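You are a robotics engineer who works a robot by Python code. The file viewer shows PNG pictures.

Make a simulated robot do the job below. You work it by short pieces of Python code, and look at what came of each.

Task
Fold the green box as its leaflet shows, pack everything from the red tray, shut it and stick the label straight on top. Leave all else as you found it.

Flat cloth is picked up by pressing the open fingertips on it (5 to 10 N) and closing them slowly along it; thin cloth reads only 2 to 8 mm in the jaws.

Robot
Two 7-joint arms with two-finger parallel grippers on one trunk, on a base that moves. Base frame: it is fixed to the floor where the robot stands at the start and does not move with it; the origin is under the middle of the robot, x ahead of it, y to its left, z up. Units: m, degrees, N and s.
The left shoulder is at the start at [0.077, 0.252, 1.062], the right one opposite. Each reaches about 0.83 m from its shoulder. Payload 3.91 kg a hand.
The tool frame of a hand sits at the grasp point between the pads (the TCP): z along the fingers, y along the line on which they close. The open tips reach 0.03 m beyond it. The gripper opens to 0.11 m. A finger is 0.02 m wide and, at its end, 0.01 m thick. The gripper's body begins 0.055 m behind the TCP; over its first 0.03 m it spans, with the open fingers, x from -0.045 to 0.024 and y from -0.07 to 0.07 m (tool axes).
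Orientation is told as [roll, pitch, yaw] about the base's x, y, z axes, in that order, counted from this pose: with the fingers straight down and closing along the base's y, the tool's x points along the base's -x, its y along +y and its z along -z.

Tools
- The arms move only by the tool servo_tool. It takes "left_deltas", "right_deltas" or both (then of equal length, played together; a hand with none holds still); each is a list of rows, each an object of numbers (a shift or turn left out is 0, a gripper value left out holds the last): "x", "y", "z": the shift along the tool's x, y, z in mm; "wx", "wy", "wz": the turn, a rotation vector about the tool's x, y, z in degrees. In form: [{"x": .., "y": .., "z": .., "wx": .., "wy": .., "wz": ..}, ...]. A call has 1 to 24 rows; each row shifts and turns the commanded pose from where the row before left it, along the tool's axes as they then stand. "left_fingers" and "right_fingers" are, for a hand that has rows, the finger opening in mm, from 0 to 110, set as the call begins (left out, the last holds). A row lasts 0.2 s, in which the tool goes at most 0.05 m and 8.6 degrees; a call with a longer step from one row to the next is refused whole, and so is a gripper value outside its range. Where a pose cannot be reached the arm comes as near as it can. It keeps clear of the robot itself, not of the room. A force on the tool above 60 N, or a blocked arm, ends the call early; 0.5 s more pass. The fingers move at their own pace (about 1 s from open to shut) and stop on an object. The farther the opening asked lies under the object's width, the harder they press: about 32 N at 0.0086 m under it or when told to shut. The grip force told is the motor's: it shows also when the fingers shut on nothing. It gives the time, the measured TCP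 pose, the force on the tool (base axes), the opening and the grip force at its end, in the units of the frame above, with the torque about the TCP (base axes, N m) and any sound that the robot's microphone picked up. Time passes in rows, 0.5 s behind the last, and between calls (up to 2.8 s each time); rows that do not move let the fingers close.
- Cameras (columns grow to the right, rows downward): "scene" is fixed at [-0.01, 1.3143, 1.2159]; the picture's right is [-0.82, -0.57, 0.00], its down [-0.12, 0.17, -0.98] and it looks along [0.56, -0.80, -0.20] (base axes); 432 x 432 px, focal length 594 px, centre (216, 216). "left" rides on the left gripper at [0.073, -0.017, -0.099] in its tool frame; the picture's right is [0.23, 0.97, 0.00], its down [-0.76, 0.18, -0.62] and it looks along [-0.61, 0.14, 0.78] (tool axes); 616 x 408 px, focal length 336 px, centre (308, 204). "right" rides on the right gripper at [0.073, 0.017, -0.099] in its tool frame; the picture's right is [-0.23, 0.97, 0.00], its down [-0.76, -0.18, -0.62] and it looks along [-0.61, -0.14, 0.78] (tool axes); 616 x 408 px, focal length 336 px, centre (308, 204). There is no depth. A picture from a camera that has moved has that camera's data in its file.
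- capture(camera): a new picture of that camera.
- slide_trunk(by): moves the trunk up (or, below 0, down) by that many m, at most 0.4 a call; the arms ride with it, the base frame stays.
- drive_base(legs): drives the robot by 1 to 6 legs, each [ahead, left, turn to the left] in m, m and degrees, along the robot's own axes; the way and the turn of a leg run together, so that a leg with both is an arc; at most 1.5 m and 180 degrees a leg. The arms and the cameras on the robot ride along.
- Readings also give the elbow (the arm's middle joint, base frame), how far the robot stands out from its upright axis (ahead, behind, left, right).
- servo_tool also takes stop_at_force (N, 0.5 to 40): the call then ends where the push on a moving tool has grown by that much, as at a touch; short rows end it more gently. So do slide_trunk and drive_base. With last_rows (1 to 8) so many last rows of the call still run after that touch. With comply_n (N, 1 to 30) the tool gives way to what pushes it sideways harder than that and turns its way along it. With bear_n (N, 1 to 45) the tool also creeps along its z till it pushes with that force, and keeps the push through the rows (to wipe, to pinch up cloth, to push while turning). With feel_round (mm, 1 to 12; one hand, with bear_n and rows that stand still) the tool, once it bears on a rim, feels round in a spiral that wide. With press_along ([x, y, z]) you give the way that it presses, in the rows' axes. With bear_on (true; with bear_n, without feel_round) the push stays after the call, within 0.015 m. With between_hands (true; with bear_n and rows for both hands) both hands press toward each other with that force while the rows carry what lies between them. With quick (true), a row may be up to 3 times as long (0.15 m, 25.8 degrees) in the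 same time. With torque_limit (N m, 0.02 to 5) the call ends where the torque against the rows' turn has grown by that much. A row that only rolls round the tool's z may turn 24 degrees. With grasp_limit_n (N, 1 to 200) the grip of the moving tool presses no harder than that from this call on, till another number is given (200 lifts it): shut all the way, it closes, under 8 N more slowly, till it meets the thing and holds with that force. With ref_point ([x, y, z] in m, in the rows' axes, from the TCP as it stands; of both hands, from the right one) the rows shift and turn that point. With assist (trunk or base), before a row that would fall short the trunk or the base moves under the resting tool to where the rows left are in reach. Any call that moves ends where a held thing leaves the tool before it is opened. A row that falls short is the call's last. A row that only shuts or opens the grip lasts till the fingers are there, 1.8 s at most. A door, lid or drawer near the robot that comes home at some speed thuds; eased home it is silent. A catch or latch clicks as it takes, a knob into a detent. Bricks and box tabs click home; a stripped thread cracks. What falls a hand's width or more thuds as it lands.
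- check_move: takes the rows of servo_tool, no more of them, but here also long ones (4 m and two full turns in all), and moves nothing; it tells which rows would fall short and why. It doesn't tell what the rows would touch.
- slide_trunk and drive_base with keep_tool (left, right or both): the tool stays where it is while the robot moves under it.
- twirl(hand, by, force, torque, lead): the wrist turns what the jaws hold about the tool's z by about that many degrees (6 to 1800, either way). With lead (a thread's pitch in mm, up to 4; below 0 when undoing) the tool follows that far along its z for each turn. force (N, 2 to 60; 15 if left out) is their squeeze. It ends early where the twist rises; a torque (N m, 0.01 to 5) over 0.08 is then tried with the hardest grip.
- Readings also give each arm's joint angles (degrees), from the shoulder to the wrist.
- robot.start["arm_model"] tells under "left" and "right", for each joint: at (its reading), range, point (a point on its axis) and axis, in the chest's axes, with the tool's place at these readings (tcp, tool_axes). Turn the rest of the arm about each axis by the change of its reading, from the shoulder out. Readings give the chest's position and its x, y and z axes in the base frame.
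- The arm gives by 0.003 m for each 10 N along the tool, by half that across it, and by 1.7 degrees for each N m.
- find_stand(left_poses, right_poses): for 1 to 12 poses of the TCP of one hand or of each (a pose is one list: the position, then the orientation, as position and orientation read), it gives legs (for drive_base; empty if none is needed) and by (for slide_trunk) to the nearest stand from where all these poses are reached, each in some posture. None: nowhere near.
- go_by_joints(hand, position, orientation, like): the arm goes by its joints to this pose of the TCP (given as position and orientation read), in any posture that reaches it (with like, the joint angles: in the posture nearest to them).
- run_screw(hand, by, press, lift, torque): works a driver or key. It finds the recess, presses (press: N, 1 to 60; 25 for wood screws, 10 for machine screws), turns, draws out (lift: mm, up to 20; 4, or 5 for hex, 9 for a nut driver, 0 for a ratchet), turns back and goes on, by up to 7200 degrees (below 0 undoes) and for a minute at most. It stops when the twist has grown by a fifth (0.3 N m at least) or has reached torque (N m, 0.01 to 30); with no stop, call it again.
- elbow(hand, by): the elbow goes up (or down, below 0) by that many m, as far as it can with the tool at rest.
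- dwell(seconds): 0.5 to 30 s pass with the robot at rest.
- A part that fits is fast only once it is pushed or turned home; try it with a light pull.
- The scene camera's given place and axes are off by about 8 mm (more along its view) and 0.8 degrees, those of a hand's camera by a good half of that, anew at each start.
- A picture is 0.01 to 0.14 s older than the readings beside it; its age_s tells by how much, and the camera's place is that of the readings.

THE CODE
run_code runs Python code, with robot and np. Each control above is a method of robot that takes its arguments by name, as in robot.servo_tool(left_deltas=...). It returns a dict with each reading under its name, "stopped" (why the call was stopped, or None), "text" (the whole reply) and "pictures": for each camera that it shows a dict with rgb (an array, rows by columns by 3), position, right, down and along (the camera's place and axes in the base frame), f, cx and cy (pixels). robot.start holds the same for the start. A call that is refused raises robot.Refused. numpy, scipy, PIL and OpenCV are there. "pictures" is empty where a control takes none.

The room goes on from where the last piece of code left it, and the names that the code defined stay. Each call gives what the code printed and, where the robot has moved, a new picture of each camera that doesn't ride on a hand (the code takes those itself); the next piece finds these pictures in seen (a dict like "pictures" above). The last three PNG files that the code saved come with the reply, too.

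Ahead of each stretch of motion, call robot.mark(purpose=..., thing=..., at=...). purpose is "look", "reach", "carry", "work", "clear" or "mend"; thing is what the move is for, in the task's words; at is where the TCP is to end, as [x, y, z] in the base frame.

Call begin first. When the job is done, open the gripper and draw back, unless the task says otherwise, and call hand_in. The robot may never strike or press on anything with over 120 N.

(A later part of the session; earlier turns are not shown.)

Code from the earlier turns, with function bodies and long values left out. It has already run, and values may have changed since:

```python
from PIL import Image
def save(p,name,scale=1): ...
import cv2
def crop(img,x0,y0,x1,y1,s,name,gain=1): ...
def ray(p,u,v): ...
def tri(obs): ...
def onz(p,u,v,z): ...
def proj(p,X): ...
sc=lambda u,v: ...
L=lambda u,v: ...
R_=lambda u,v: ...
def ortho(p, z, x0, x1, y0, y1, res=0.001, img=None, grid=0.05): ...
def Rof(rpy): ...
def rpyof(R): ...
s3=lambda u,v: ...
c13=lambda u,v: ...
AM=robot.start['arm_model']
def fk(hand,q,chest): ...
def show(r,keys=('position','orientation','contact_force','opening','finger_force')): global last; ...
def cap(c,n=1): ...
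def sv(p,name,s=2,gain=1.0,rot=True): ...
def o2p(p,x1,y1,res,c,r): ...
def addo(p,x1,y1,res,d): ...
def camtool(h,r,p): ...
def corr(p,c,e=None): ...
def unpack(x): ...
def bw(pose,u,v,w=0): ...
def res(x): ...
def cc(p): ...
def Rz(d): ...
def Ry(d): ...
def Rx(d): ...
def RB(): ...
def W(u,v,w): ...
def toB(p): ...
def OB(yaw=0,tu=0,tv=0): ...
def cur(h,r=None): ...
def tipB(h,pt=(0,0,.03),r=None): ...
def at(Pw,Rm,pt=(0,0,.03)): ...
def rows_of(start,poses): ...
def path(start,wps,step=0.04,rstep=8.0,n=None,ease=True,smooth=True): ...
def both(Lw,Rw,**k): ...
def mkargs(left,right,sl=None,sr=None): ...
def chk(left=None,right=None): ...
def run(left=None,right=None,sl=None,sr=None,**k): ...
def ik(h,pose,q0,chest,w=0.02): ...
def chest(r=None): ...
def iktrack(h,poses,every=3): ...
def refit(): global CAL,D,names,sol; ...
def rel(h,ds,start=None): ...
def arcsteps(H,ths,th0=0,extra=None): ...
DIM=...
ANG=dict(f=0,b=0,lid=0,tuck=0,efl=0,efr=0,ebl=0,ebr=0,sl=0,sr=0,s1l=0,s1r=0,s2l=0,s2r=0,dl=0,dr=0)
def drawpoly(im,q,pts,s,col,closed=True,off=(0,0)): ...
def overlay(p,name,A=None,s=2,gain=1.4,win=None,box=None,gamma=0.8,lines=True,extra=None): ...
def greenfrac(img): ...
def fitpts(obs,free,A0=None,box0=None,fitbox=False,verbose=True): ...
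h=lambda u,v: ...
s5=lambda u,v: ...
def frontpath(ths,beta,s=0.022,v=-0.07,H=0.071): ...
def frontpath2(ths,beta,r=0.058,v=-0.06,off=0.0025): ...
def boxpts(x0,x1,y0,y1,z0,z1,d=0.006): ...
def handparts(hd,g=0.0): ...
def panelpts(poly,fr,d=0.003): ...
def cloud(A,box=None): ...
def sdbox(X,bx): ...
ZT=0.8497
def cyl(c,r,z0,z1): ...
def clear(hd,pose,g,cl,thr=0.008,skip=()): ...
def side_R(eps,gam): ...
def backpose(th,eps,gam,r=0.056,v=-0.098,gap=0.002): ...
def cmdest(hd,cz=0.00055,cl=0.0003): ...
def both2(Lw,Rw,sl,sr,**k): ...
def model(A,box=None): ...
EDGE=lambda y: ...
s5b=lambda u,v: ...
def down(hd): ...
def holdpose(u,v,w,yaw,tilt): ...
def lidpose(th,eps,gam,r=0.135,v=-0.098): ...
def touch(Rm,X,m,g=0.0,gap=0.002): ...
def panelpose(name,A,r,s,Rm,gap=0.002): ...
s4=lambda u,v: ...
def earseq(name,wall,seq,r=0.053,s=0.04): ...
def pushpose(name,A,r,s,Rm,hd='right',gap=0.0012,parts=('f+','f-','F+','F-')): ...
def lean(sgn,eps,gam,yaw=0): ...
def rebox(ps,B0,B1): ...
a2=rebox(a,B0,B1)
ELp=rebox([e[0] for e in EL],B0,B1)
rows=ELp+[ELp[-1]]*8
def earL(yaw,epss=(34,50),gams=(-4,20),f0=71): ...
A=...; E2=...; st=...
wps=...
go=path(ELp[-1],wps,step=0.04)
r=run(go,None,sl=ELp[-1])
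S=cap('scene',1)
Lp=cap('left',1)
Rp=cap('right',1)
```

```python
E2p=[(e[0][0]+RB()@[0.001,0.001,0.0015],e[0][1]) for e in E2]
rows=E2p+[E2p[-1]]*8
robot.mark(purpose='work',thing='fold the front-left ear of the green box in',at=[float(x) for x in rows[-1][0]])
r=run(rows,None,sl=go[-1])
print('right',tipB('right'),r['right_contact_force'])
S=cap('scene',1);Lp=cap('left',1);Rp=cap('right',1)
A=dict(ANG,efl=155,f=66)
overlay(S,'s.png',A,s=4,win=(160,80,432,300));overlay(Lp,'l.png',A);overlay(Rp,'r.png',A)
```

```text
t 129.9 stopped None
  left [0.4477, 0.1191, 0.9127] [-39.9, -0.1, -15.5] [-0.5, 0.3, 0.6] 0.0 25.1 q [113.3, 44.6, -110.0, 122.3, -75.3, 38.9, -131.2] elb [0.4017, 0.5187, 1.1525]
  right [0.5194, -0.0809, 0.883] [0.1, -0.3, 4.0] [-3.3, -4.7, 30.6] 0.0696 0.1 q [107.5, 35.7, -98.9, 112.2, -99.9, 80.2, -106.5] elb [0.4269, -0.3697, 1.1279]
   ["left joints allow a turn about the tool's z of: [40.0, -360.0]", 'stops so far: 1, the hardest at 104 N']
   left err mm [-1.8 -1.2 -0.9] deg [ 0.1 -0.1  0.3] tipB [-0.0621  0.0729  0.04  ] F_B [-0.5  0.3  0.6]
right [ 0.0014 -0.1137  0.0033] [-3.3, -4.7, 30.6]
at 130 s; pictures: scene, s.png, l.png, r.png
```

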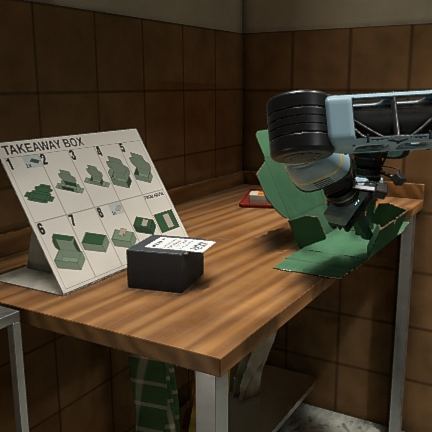

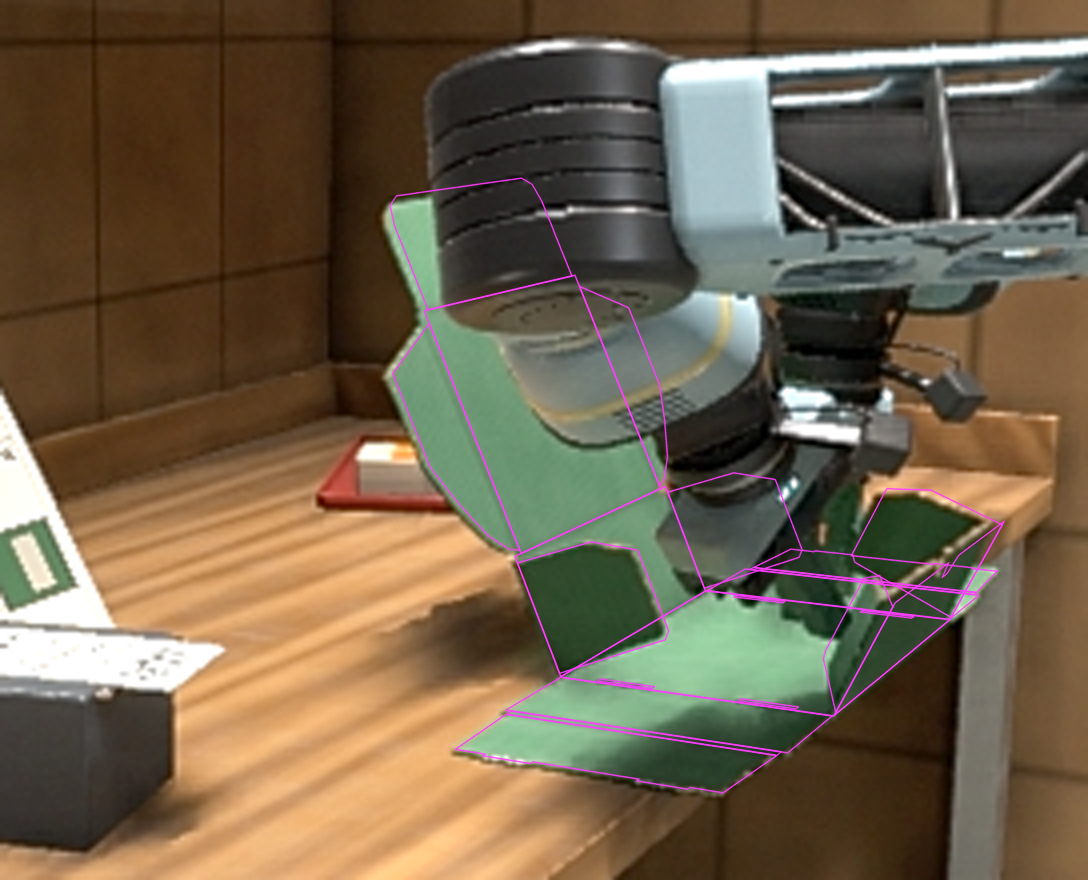

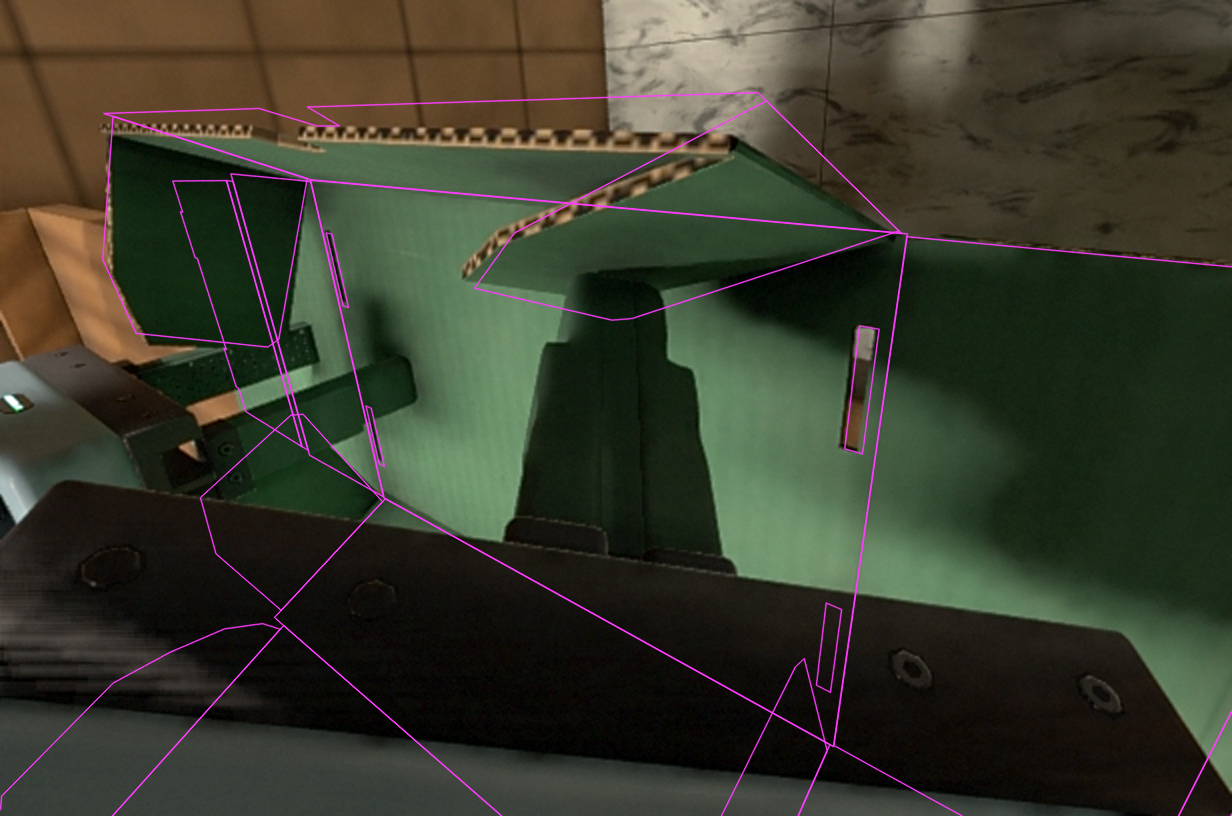

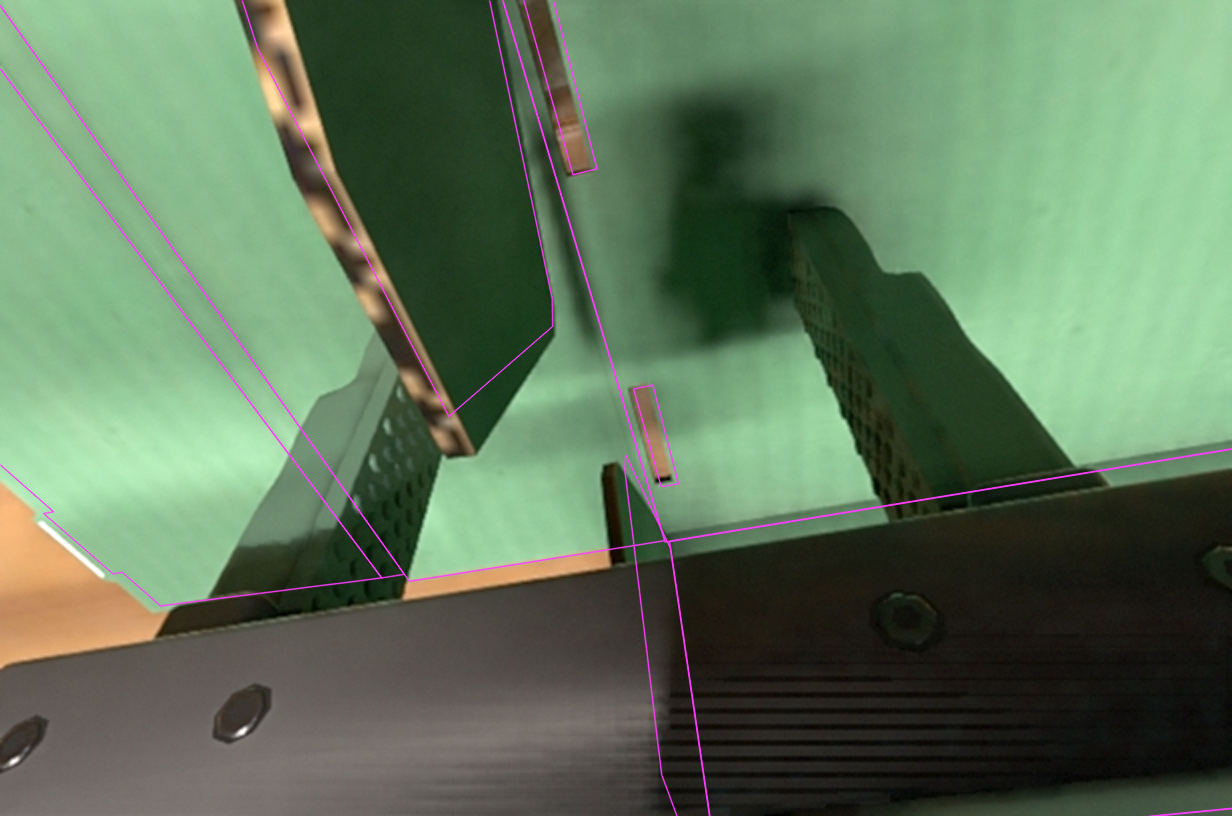

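```python
from scipy.optimize import minimize
def dirv(a): a=np.radians(a);return np.array([np.cos(a),np.sin(a)])
def nout(a): a=np.radians(a);return np.array([np.sin(a),-np.cos(a)])
ROOT=np.array([0.1195,0.00075])
def chain(q,tab=0.003):
    k1=ROOT+DIM['Ho']*dirv(q[0]);k2=k1+DIM['br']*dirv(q[0]+q[1]);return np.array([ROOT,k1,k2,k2+(DIM['Hi']+tab)*dirv(sum(q))])
def hp2(sgn,u,T,el,pitch=0):
    return at(W(u,sgn*T[0],T[1]),lean(sgn,el,0,0))
def env(t,Mp=0.25,Ml=0.14): return Mp*t/13 if t<13 else Ml+(Mp-Ml)*np.exp(-(t-13)/22)
class Flap:
    def __init__(s,q=(0,0,0),mx=(0,0,0),soft=True):
        s.q=np.array(q,float);s.mx=np.array(mx,float);s.soft=soft;s.N={};s.hand=None
    def env(s,t): return env(t) if s.soft else (0.25*t/13 if t<8 else 0.154+0.0002*(t-8))
    def M(s,i,t):
        m=max(s.mx[i],t)
        if m<=13: return s.env(t) if t>0 else 0.25*t/13
        tp=0.57*(m-13);return s.env(m)*(t-tp)/(m-tp)
    def contacts(s,q,hand):
        P=chain(q,0.001);T,el,g=hand;a=dirv(el);n=nout(el);out=[]
        for f,sg in (('o',1),('i',-1)):
            lo,hi=(g/2,g/2+.0105) if sg>0 else (-g/2-.0105,-g/2)
            for j in (1,2,3):
                x=(P[j]-T)@a;y=(P[j]-T)@n
                if x<0.085:
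                    d=np.array([x+.00075,y-lo+.00075,hi-y+.00075]);k=d.argmin()
                    if d[k]>0: out.append(((f,'p',j),j-1,P[j],[-a,-n,n][k],d[k]))
            for ci,y in enumerate((lo,hi)):
                C=T+n*y
                for j in range(3):
                    e=P[j+1]-P[j];L=np.linalg.norm(e);e=e/L;nn=np.array([-e[1],e[0]]);t=(C-P[j])@e;dd=(C-P[j])@nn
                    if 0<t<L and abs(dd)<0.005:
                        side=np.sign((C+a*0.012+n*(0.004 if ci==0 else -0.004)-P[j])@nn)
                        pen=0.00075-dd*side
                        if pen>0: out.append(((f,ci,j),j,P[j]+e*t,-nn*side,pen))
        return P,out
    def step(s,hand,it=60,mu=0.43):
        if s.hand is None: s.hand=hand
        q0=s.q.copy();h0=s.hand
        def tau(q,keep=False):
            P,cs=s.contacts(q,hand);t=np.array([-s.M(i,q[i])-0.015*np.tanh((q[i]-q0[i])/0.05)-0.002*(q[i]-q0[i]) for i in range(3)]);Fs={}
            for key,j,X,nn,pen in cs:
                N=2500*pen;tt=np.array([-nn[1],nn[0]])
                vc=sum(np.radians(q[i]-q0[i])*np.array([-(X-P[i])[1],(X-P[i])[0]]) for i in range(j+1))
                vh=hand[0]-h0[0]+np.radians(hand[1]-h0[1])*np.array([-(X-hand[0])[1],(X-hand[0])[0]])+nout(hand[1])*(hand[2]-h0[2])/2*(1 if key[0]=='o' else -1)
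                F=N*nn+tt*mu*N*np.tanh((vh-vc)@tt/0.0001);Fs[key]=F
                for i in range(j+1): r=X-P[i];t[i]+=r[0]*F[1]-r[1]*F[0]
            if q[0]>90: t[0]-=min(0.2,0.02*(q[0]-90))
            if q[0]<0: t[0]-=0.5*q[0]
            if P[3][1]<0.0015 and sum(q)>180:
                F=np.array([0,3000*(0.0015-P[3][1])]);Fs['floor']=F
                for i in range(3): r=P[3]-P[i];t[i]+=r[0]*F[1]
            return (t,Fs) if keep else t
        q=q0.copy()
        for k in range(it):
            t=tau(q)
            if np.abs(t).max()<1e-3: break
            J=np.array([(tau(q+d)-t)/1e-3 for d in np.eye(3)*1e-3]).T
            try: dq=-np.linalg.solve(J-np.eye(3)*0.003,t)
            except: dq=t*10
            if dq@t<0: dq=t*10
            dq*=min(1,1.0/np.abs(dq).max());al=1
            while al>0.02 and tau(q+al*dq)@dq<-0.5*(t@dq): al*=0.5
            q=q+al*dq
        s.q=q;s.mx=np.maximum(s.mx,q);s.hand=hand;s.F=tau(q,True)[1];return q
def sim(fl,hands,sub=12,verbose=True,draw=None):
    fr=[]
    for i,hd in enumerate(hands):
        h0=fl.hand or hd
        for t in np.linspace(0,1,sub+1)[1:]: fl.step((h0[0]+(hd[0]-h0[0])*t,h0[1]+(hd[1]-h0[1])*t,h0[2]+(hd[2]-h0[2])*t))
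        P=chain(fl.q);fr.append((P,hd))
        if verbose: print(i,'T',np.round(hd[0]*1000),'el %.0f g %.0f'%(hd[1],hd[2]*1000),'q',np.round(fl.q),'depth %.0f'%((P[3]-hd[0])@dirv(hd[1])*1000),{''.join(map(str,k)):np.round(v,1).tolist() for k,v in fl.F.items()})
    if draw:
        nc=6;im=np.full((((len(fr)-1)//nc+1)*260,nc*300,3),255,np.uint8)
        for i,(P,(T,el,g)) in enumerate(fr):
            o=np.array([i%nc*300,i//nc*260]);px=lambda X:np.int32(o+np.stack([np.array(X)[...,0]*850+5,235-np.array(X)[...,1]*850],-1))
            cv2.polylines(im,[px([[0,0],[.34,0]])],False,(150,150,150));cv2.polylines(im,[px([[.117,0],[.117,.078]])],False,(0,0,255))
            cv2.polylines(im,[px(P)],False,(0,140,0),2);a=dirv(el);n=nout(el)
            for y0,y1,x0,x1 in ((g/2,g/2+.0105,0,.085),(-g/2-.0105,-g/2,0,.085),(-.07,.07,.085,.138)):
                cv2.polylines(im,[px([T+n*y0+a*x0,T+n*y1+a*x0,T+n*y1+a*x1,T+n*y0+a*x1])],True,(200,0,0))
            cv2.putText(im,str(i),tuple(map(int,o+[5,20])),0,0.6,(0,0,0))
        Image.fromarray(im).save(draw)
    return fl
# entry and lift with the outer pad
def padT(X,depth,el,g): return X-depth*dirv(el)-g/2*nout(el)
g0=0.045
tip0=chain((0,0,0))[3]
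H_in=[(padT(tip0+nout(50)*0.006,d,50,g0),50,g0) for d in (-0.01,0.012,0.02)]
H_up=[(padT(chain(q)[3],dp,el,g0),el,g0) for q,dp,el in [((3,2,2),0.022,50),((10,5,5),0.026,50),((19,6,6),0.034,51),((28,5,5),0.044,52),((35,4.5,4.5),0.054,54)]]
def forkT(q,g=0.008,dk=0.016):
    P=chain(q);ab=sum(q);sl_=np.degrees((g-0.0015)/(0.0728-dk));el=ab+sl_
    Ci=P[2]+dk*dirv(ab)-0.00075*nout(ab)
    return (Ci+g/2*nout(el),el,g)
H_roll=[forkT(q) for q in [(42,3,3),(42,6,7),(40,9,13),(37,9,24),(34,8,36),(31,8,47),(28,8,58),(25,8,69),(23,8,79),(22,8,88)]]
for soft in (True,False):
    fl=sim(Flap(soft=soft),H_in+H_up+H_roll,draw='sim.png' if soft else None)
print([ (v,round(float(toB([EDGE(W(0,v,0)[1]),W(0,v,0)[1],ZT])[0]),4)) for v in (-0.33,-0.27,0,0.27,0.33)])
```

```text
0 T [268.  19.] el 50 g 45 q [0. 0. 0.] depth -10 {}
1 T [254.   2.] el 50 g 45 q [0. 0. 0.] depth 12 {}
2 T [249.  -4.] el 50 g 45 q [0. 0. 0.] depth 20 {}
3 T [242.  12.] el 50 g 45 q [3. 1. 1.] depth 21 {'op3': [-1.3, 0.4]}
4 T [234.  35.] el 50 g 45 q [10.  5.  5.] depth 25 {'op3': [-2.1, 0.8]}
5 T [220.  53.] el 51 g 45 q [17.  7.  7.] depth 33 {'op3': [-2.4, 0.7]}
6 T [204.  64.] el 52 g 45 q [26.  7.  6.] depth 43 {'op3': [-1.9, 0.5]}
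7 T [189.  68.] el 54 g 45 q [33.  6.  6.] depth 54 {'op3': [-1.6, 0.4]}
8 T [193.  66.] el 55 g 8 q [39.  6.  5.] depth 56 {'op3': [-1.4, 0.4]}
9 T [192.  68.] el 62 g 8 q [43.  6.  5.] depth 56 {'op3': [-1.7, 0.8], 'i12': [0.7, -0.7]}
10 T [192.  67.] el 69 g 8 q [42.  9.  9.] depth 57 {'op3': [-3.4, 0.8], 'i12': [2.5, -2.2]}
11 T [193.  65.] el 77 g 8 q [39. 13. 14.] depth 58 {'op3': [-5.1, 0.1], 'i12': [4.2, -3.0]}
12 T [193.  63.] el 85 g 8 q [36. 12. 27.] depth 58 {'op3': [-4.0, -0.1], 'i12': [4.0, -1.6]}
13 T [193.  60.] el 93 g 8 q [33. 10. 40.] depth 59 {'op3': [-3.4, -0.7], 'i12': [3.3, -0.9]}
14 T [193.  57.] el 101 g 8 q [30.  9. 52.] depth 59 {'op3': [-2.9, -1.2], 'i12': [2.6, -0.4]}
15 T [193.  53.] el 109 g 8 q [28.  9. 64.] depth 60 {'op3': [-2.4, -1.7], 'i12': [1.9, -0.2]}
16 T [192.  50.] el 117 g 8 q [27.  8. 74.] depth 61 {'op3': [-1.9, -2.0], 'i12': [0.9, -0.0]}
17 T [190.  48.] el 125 g 8 q [27.  8. 83.] depth 63 {'op3': [-1.5, -2.1]}
0 T [268.  19.] el 50 g 45 q [0. 0. 0.] depth -10 {}
1 T [254.   2.] el 50 g 45 q [0. 0. 0.] depth 12 {}
2 T [249.  -4.] el 50 g 45 q [0. 0. 0.] depth 20 {}
3 T [242.  12.] el 50 g 45 q [3. 1. 1.] depth 21 {'op3': [-1.3, 0.4]}
4 T [234.  35.] el 50 g 45 q [10.  4.  4.] depth 25 {'op3': [-2.0, 0.6]}
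5 T [220.  53.] el 51 g 45 q [20.  5.  4.] depth 34 {'op3': [-1.7, 0.5]}
6 T [204.  64.] el 52 g 45 q [28.  5.  4.] depth 44 {'op3': [-1.5, 0.4]}
7 T [189.  68.] el 54 g 45 q [35.  5.  4.] depth 54 {'op3': [-1.4, 0.3]}
8 T [193.  66.] el 55 g 8 q [40.  5.  4.] depth 56 {'op3': [-1.3, 0.4]}
9 T [192.  68.] el 62 g 8 q [43.  6.  5.] depth 56 {'op3': [-1.7, 0.9], 'i12': [0.9, -0.7]}
10 T [192.  67.] el 69 g 8 q [42.  8.  9.] depth 57 {'op3': [-3.1, 0.9], 'i12': [2.6, -1.9]}
11 T [193.  65.] el 77 g 8 q [38. 11. 18.] depth 57 {'op3': [-3.2, 0.4], 'i12': [2.9, -1.6]}
12 T [193.  63.] el 85 g 8 q [35. 13. 27.] depth 58 {'op3': [-3.2, -0.1], 'i12': [3.0, -1.2]}
13 T [193.  60.] el 93 g 8 q [32. 15. 37.] depth 58 {'op3': [-3.2, -0.7], 'i12': [2.9, -0.9]}
14 T [193.  57.] el 101 g 8 q [30. 17. 46.] depth 59 {'op3': [-3.0, -1.3], 'i12': [2.7, -0.5]}
15 T [193.  53.] el 109 g 8 q [27. 19. 54.] depth 60 {'op3': [-2.6, -1.8], 'i12': [2.3, -0.2]}
16 T [192.  50.] el 117 g 8 q [25. 23. 61.] depth 61 {'op3': [-2.2, -2.3], 'i12': [1.6, -0.0]}
17 T [190.  48.] el 125 g 8 q [25. 29. 63.] depth 63 {'op3': [-1.7, -2.5], 'i12': [0.7, 0.1]}
[(-0.33, -0.0295), (-0.27, -0.0303), (0, -0.0341), (0.27, -0.0379), (0.33, -0.0388)]
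at 130 s; pictures: sim.png
```

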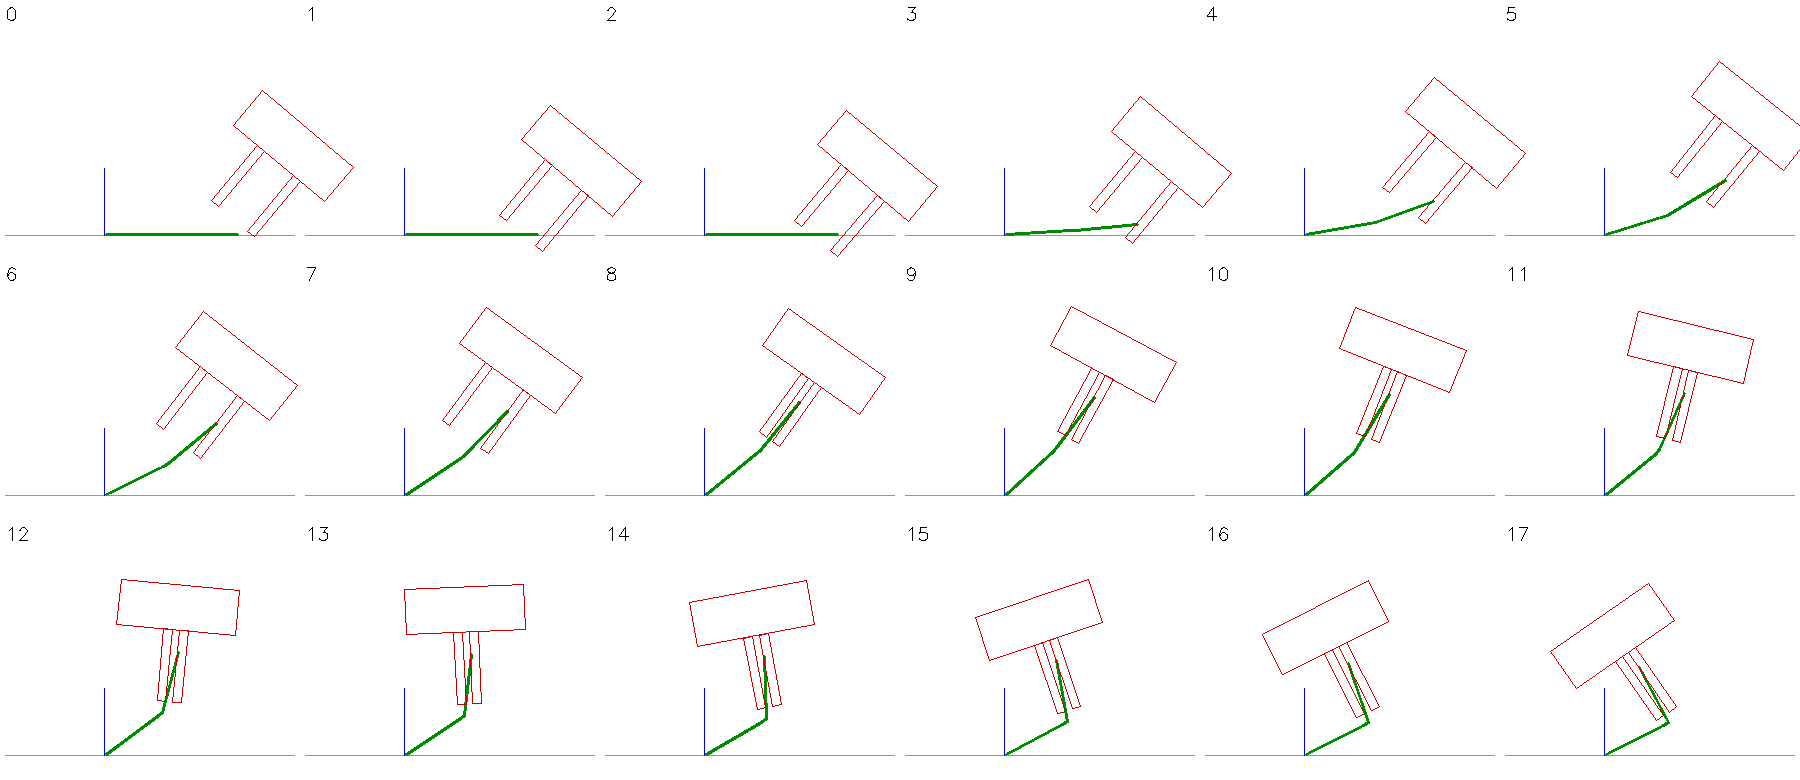

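```python
ANG.update(efl=95,f=71,b=65)
UF=-0.055
def P3(sgn,Hs,u): return [hp2(sgn,u if np.isscalar(u) else u[i],T,el) for i,(T,el,g) in enumerate(Hs)]
ret=path(E2p[-1],[at(W(-0.039,0.10,0.048),lean(1,50,14,0)),at(W(-0.038,0.14,0.051),lean(1,50,8,0))],step=0.03,ease=False)
app=path(ret[-1],[at(W(-0.046,0.215,0.05),lean(1,50,3,0)),hp2(1,UF,H_in[0][0]+[0.004,0.012],50),hp2(1,UF,H_in[0][0],50)],step=0.035)
allp=ret+app+P3(1,H_in[1:]+H_up+H_roll,UF)
cl=cloud(ANG)
for ps in app+P3(1,H_in[1:],UF): print(np.round(toB(ps[0]+ps[1]@[0,0,.03]),4),clear('left',ps,0.045,cl,0.008))
iktrack('left',allp,2)
print(robot.check_move(**mkargs(allp[:len(ret+app)+2]+allp[len(ret+app)+2::2]+allp[-1:],None,sl=E2p[-1]))['text'][:1200])
print(AM['left']['range'])
```

```text
[-0.0393  0.1551  0.051 ] []
[-0.0424  0.1849  0.0506] []
[-0.0459  0.2139  0.05  ] []
[-0.0513  0.2487  0.0449] []
[-0.055   0.2717  0.0322] []
[-0.055   0.2679  0.019 ] []
[-0.055   0.2537  0.0022] ['f+/s2l 6']
[-0.055   0.2486 -0.004 ] ['f+/s2l 6']
0 [ 114.   49. -110.  122.  -74.   40. -132.] 0.0 0.0 [0.39 0.54 1.16]
2 [ 116.   59. -111.  126.  -76.   39. -129.] 0.0 0.0 [0.34 0.57 1.16]
4 [ 116.   68. -112.  129.  -75.   41. -134.] 0.0 0.0 [0.3  0.6  1.16]
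6 [ 115.   80. -113.  129.  -71.   44. -144.] 0.0 0.0 [0.23 0.63 1.16]
8 [ 113.   82. -115.  128.  -71.   42. -148.] 0.0 0.0 [0.22 0.63 1.15]
10 [ 110.   78. -117.  127.  -75.   36. -145.] 0.0 0.0 [0.24 0.63 1.15]
12 [ 114.   78. -114.  131.  -76.   40. -138.] 0.0 0.0 [0.24 0.63 1.15]
14 [ 119.   73. -112.  134.  -80.   43. -125.] 0.0 0.0 [0.27 0.62 1.16]
16 [ 120.   70. -112.  135.  -84.   44. -118.] 0.0 0.0 [0.28 0.61 1.17]
18 [ 125.   61. -112.  136.  -90.   56. -102.] 0.0 0.0 [0.33 0.58 1.19]
20 [ 129.   48. -114.  134.  -91.   69.  -91.] 0.0 0.0 [0.38 0.53 1.22]
22 [ 130.   34. -116.  129.  -88.   79.  -84.] 0.0 0.0 [0.43 0.47 1.23]
24 [ 129.   20. -119.  122.  -84.   89.  -79.] 0.0 0.0 [0.46 0.4  1.24]
25 [ 128.   14. -121.  117.  -81.   94.  -78.] 0.0 0.0 [0.46 0.36 1.23]
every row is in reach
[[-66.0, 170.0], [-23.0, 147.0], [-147.0, 147.0], [2.0, 144.0], [-164.0, 164.0], [-115.0, 115.0], [-172.0, 172.0]]
at 130 s; pictures: scene
```

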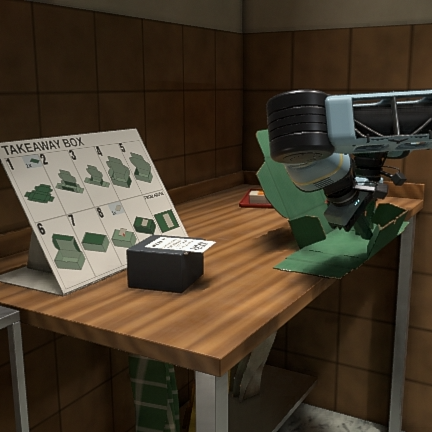

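```python
robot.mark(purpose='clear',thing='front-left ear of the green box',at=[float(x) for x in ret[-1][0]])
r=run(ret,None,sl=E2p[-1])
app=path(ret[-1],[at(W(-0.046,0.215,0.048),lean(1,50,3,0)),hp2(1,UF,H_in[0][0]+[0.003,0.008],50),hp2(1,UF,H_in[0][0]+[0.001,0.0],50)],step=0.035)
if not r['stopped']:
    robot.mark(purpose='reach',thing='left side flap of the green box',at=[float(x) for x in app[-1][0]])
    r=run(app,None,sl=ret[-1],left_fingers=45)
S=cap('scene',1);Lp=cap('left',1)
overlay(S,'s.png',ANG,s=4,win=(160,80,432,300))
edge=[np.array([[EDGE(y),y,ZT] for y in (0.1,0.2,0.3,0.45)])]
overlay(Lp,'l.png',ANG,extra=edge)
```

```text
t 131.0 stopped None
  left [0.4608, 0.1859, 0.9206] [-40.3, -0.6, -3.6] [-0.1, 0.1, 0.0] 0.0 24.9 q [115.9, 58.5, -112.3, 127.1, -78.0, 37.5, -127.6] elb [0.344, 0.5733, 1.1616]
  right [0.5194, -0.0809, 0.883] [0.1, -0.3, 4.0] [-4.0, -3.3, 30.9] 0.0698 0.1 q [107.5, 35.7, -98.9, 112.2, -99.9, 80.2, -106.5] elb [0.4269, -0.3697, 1.1279]
   ["left joints allow a turn about the tool's z of: [40.0, -320.0]", 'stops so far: 1, the hardest at 104 N']
   left err mm [-2.4 -2.4 -3.1] deg [-0.3 -0.6  0.2] tipB [-0.0401  0.1374  0.048 ] F_B [-0.1  0.1  0. ]
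t 133.3 stopped None
  left [0.433, 0.3126, 0.889] [-40.3, -0.3, 4.1] [0.3, -0.1, 0.0] 0.0445 0.1 q [109.3, 82.3, -112.0, 127.8, -71.8, 41.3, -148.3] elb [0.2163, 0.6308, 1.1484]
  right [0.5194, -0.0809, 0.883] [0.1, -0.3, 4.0] [-3.4, -4.7, 30.8] 0.0698 0.0 q [107.5, 35.6, -98.9, 112.2, -99.9, 80.2, -106.5] elb [0.4269, -0.3697, 1.1279]
   ["left joints allow a turn about the tool's z of: [20.0, -320.0]", 'stops so far: 1, the hardest at 104 N']
   left err mm [-1.2 -3.1 -2.7] deg [-0.3 -0.3 -0.1] tipB [-0.0561  0.2657  0.0164] F_B [ 0.3 -0.1  0. ]
at 133 s; pictures: scene, s.png, l.png
```

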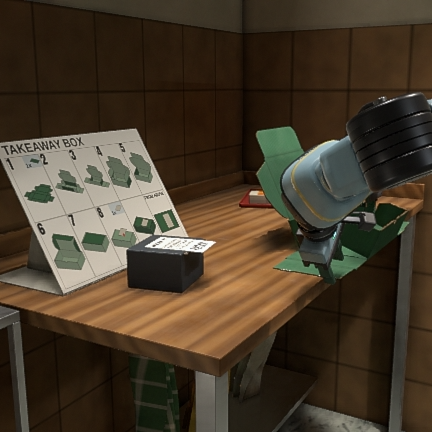

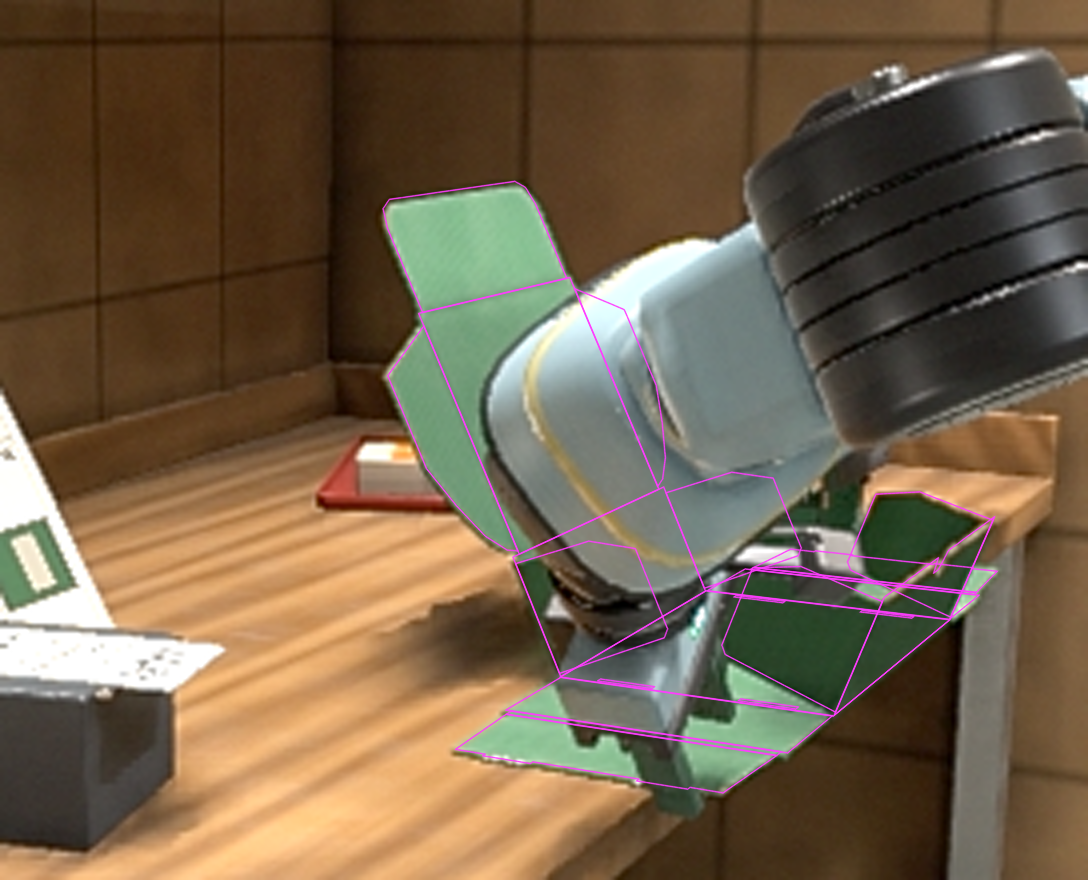

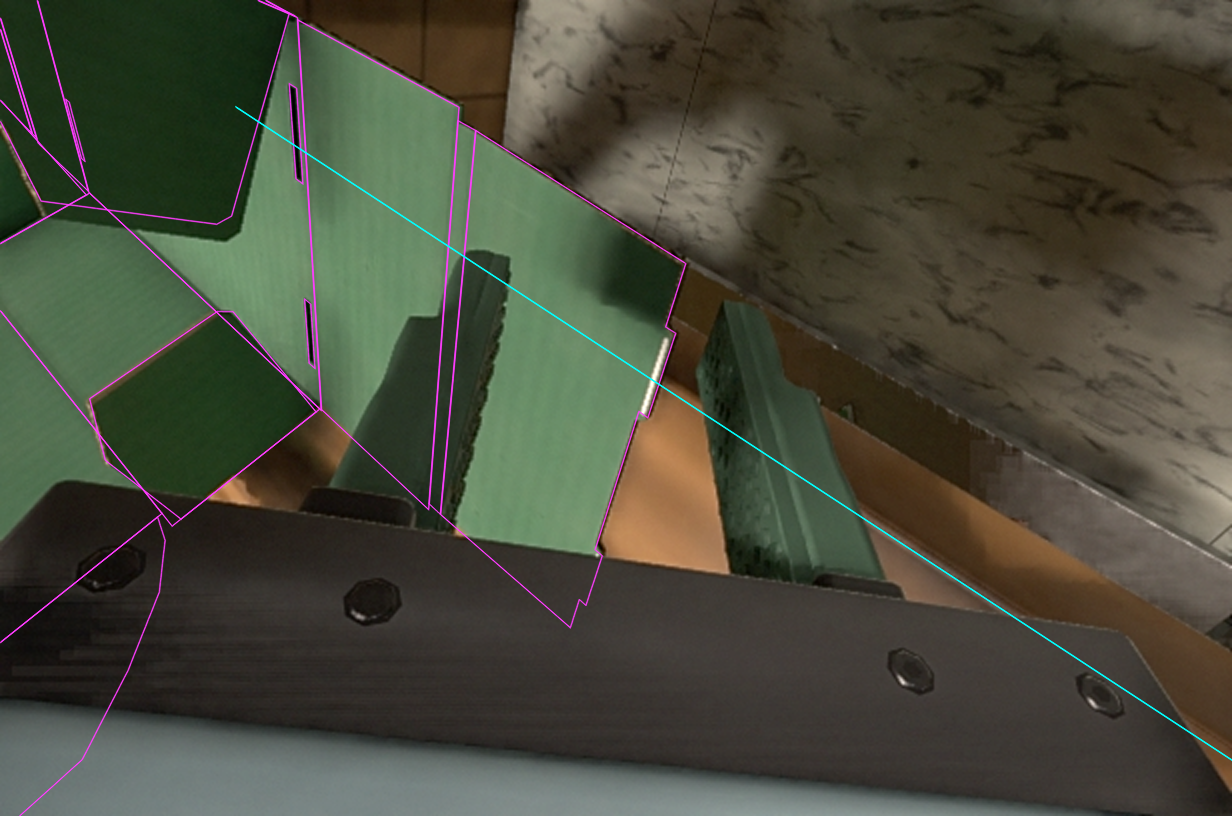

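```python
rows=P3(1,H_in[1:]+H_up,[UF,UF,UF,UF,-0.053,-0.049,-0.045])
robot.mark(purpose='work',thing='lift the left side wall of the green box',at=[float(x) for x in rows[-1][0]])
r=run(rows,None)
print('right',tipB('right'),r['right_contact_force'])
S=cap('scene',1);Lp=cap('left',1)
A=dict(ANG,sl=33,s1l=6,s2l=6)
overlay(S,'s.png',A,s=4,win=(160,80,432,300));overlay(Lp,'l.png',A)
```

```text
t 135.2 stopped None
  left [0.4488, 0.2345, 0.9441] [-35.8, 0.0, 4.4] [-3.2, 5.2, 1.7] 0.0448 0.9 q [121.9, 68.9, -112.4, 133.9, -82.1, 44.3, -118.3] elb [0.2905, 0.6048, 1.1702]
  right [0.5194, -0.0808, 0.883] [0.0, -0.3, 4.0] [-3.7, -5.5, 30.0] 0.0698 0.1 q [108.0, 35.8, -98.7, 112.5, -99.7, 80.5, -106.4] elb [0.4289, -0.3702, 1.1277]
   ["left joints allow a turn about the tool's z of: [50.0, -300.0]", 'stops so far: 1, the hardest at 104 N']
   left err mm [-1.1 -0.2  1.9] deg [0.2 0.  0.2] tipB [-0.0461  0.1885  0.0701] F_B [-2.8  5.4  1.7]
right [ 0.0014 -0.1136  0.0033] [-3.7, -5.5, 30.0]
at 135 s; pictures: scene, s.png, l.png
```

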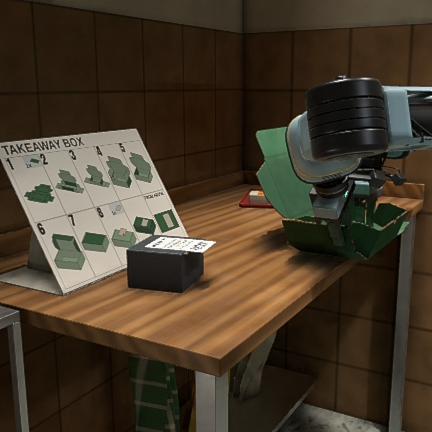

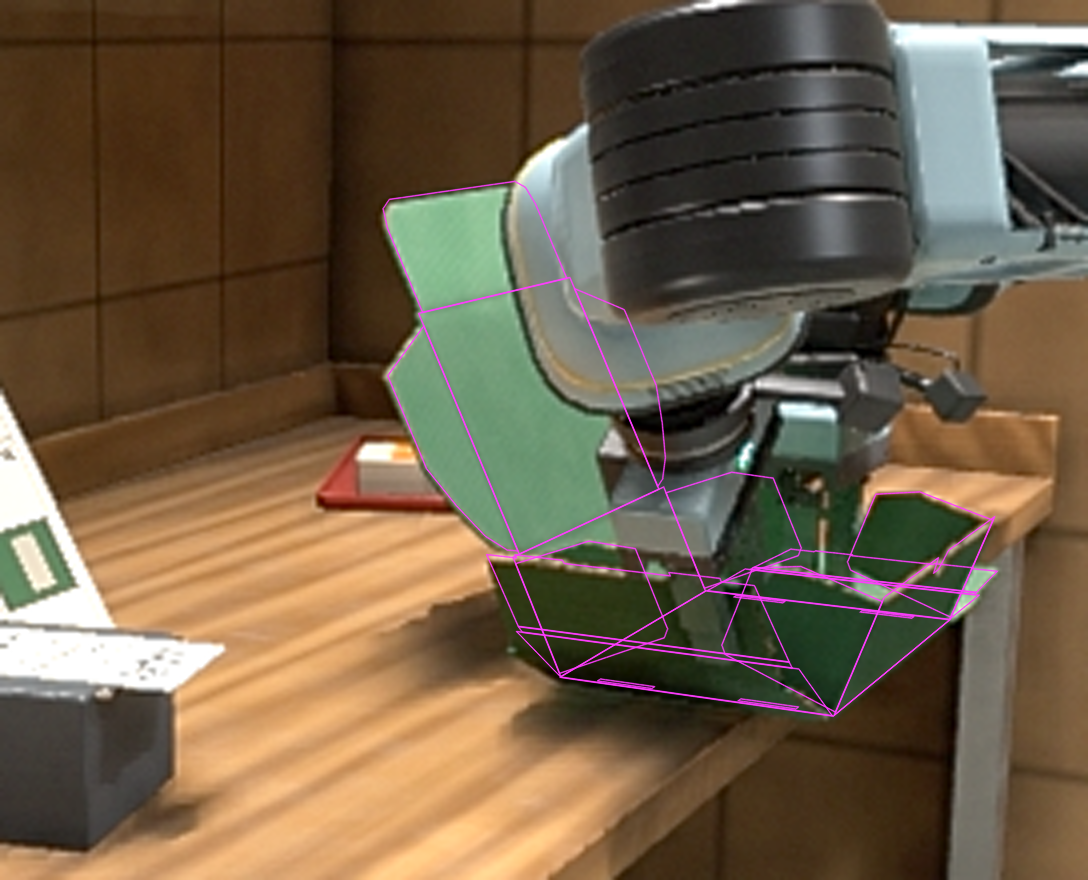

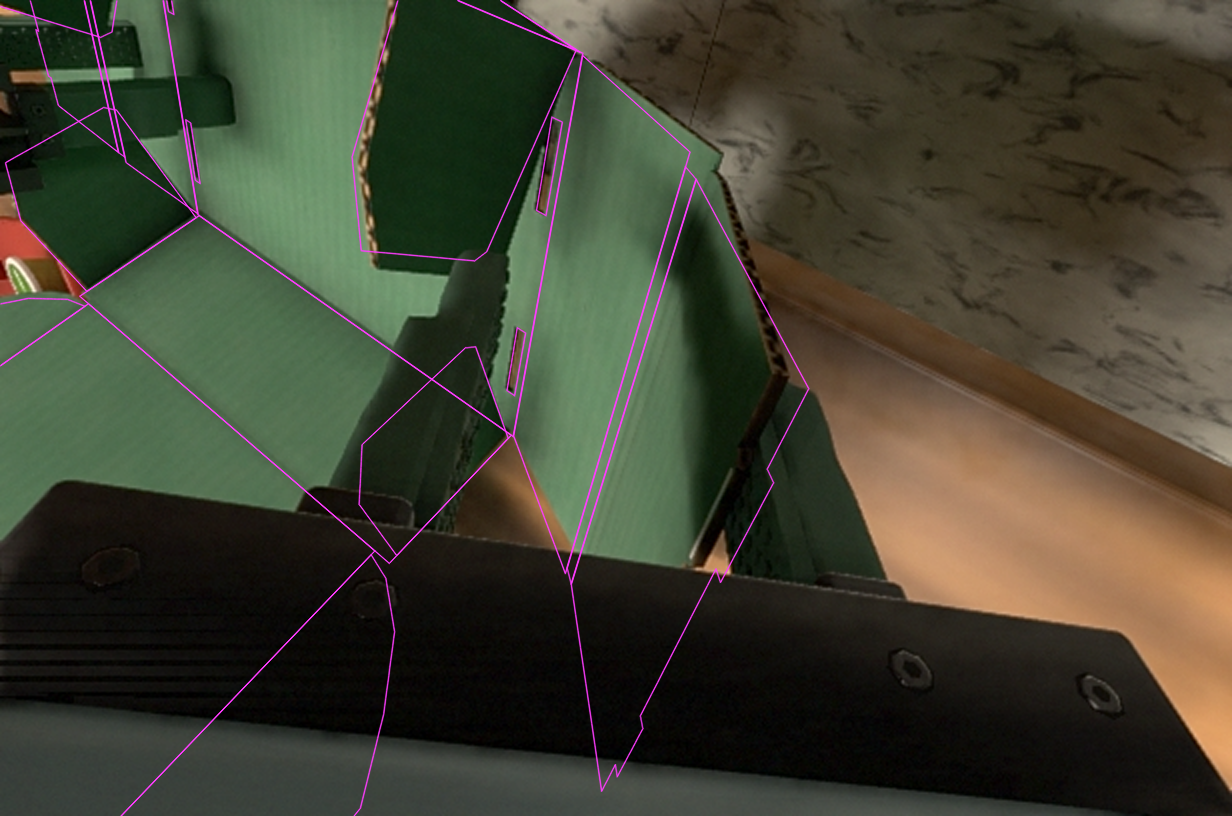

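```python
Lp=cap('left',3)
A1,_=fitpts([(Lp,'sl',2,h(719,156)),(Lp,'s2l',10,h(774,370)),(Lp,'s2l',9,h(738,447)),(S,'sl',1,s4(508,650)),(S,'s2l',1,s4(489,559))],['sl','s1l','s2l'],dict(ANG,sl=22,s1l=20,s2l=20))
overlay(Lp,'l.png',A1,s=5,win=(270,10,450,300),gain=2.2,lines=False);overlay(Lp,'l2.png',A1,s=5,win=(270,10,450,300),gain=2.2);overlay(S,'s.png',A1,s=8,win=(270,190,420,280),gain=2.5)
print(r['text'])
```

```text
{'sl': np.float64(26.7), 's1l': np.float64(-11.4), 's2l': np.float64(41.6)} box [0.5099 0.0324 0.0732 0.8497] 4.195447001558775 res [ 0.3 -0.7  0.5 -1.2 -0.3  0.7  1.3 -1.   0.6 -1.4]
time: 135.2
left_position: [0.4488, 0.2345, 0.9441]
left_orientation: [-35.8, 0.0, 4.4]
left_contact_force: [-3.2, 5.2, 1.7]
left_ft_torque: [0.11, 0.0, 0.03]
left_opening: 0.0448
left_finger_force: 0.9
left_joint angles: [121.9, 68.9, -112.4, 133.9, -82.1, 44.3, -118.3]
left_elbow: [0.2905, 0.6048, 1.1702]
right_position: [0.5194, -0.0808, 0.883]
right_orientation: [0.0, -0.3, 4.0]
right_contact_force: [-3.7, -5.5, 30.0]
right_still pressing with: 30
right_ft_torque: [-0.12, 0.16, 0.04]
right_opening: 0.0698
right_finger_force: 0.1
right_joint angles: [108.0, 35.8, -98.7, 112.5, -99.7, 80.5, -106.4]
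right_elbow: [0.4289, -0.3702, 1.1277]
left joints allow a turn about the tool's z of: [50.0, -300.0]
trunk travel left (down, up): [-0.426, 0.089]
robot x, y, heading: [0.0877, 0.0523, -0.5]
stands out: [0.479, 0.282, 0.623, 0.488]
chest position: [0.1239, 0.0538, 1.1711]
chest axes: [[0.9127, -0.0048, -0.4085], [0.0051, 1.0, -0.0004], [0.4085, -0.0017, 0.9128]]
stops so far: 1, the hardest at 104 N
at 135 s; pictures: l.png, l2.png, s.png
```

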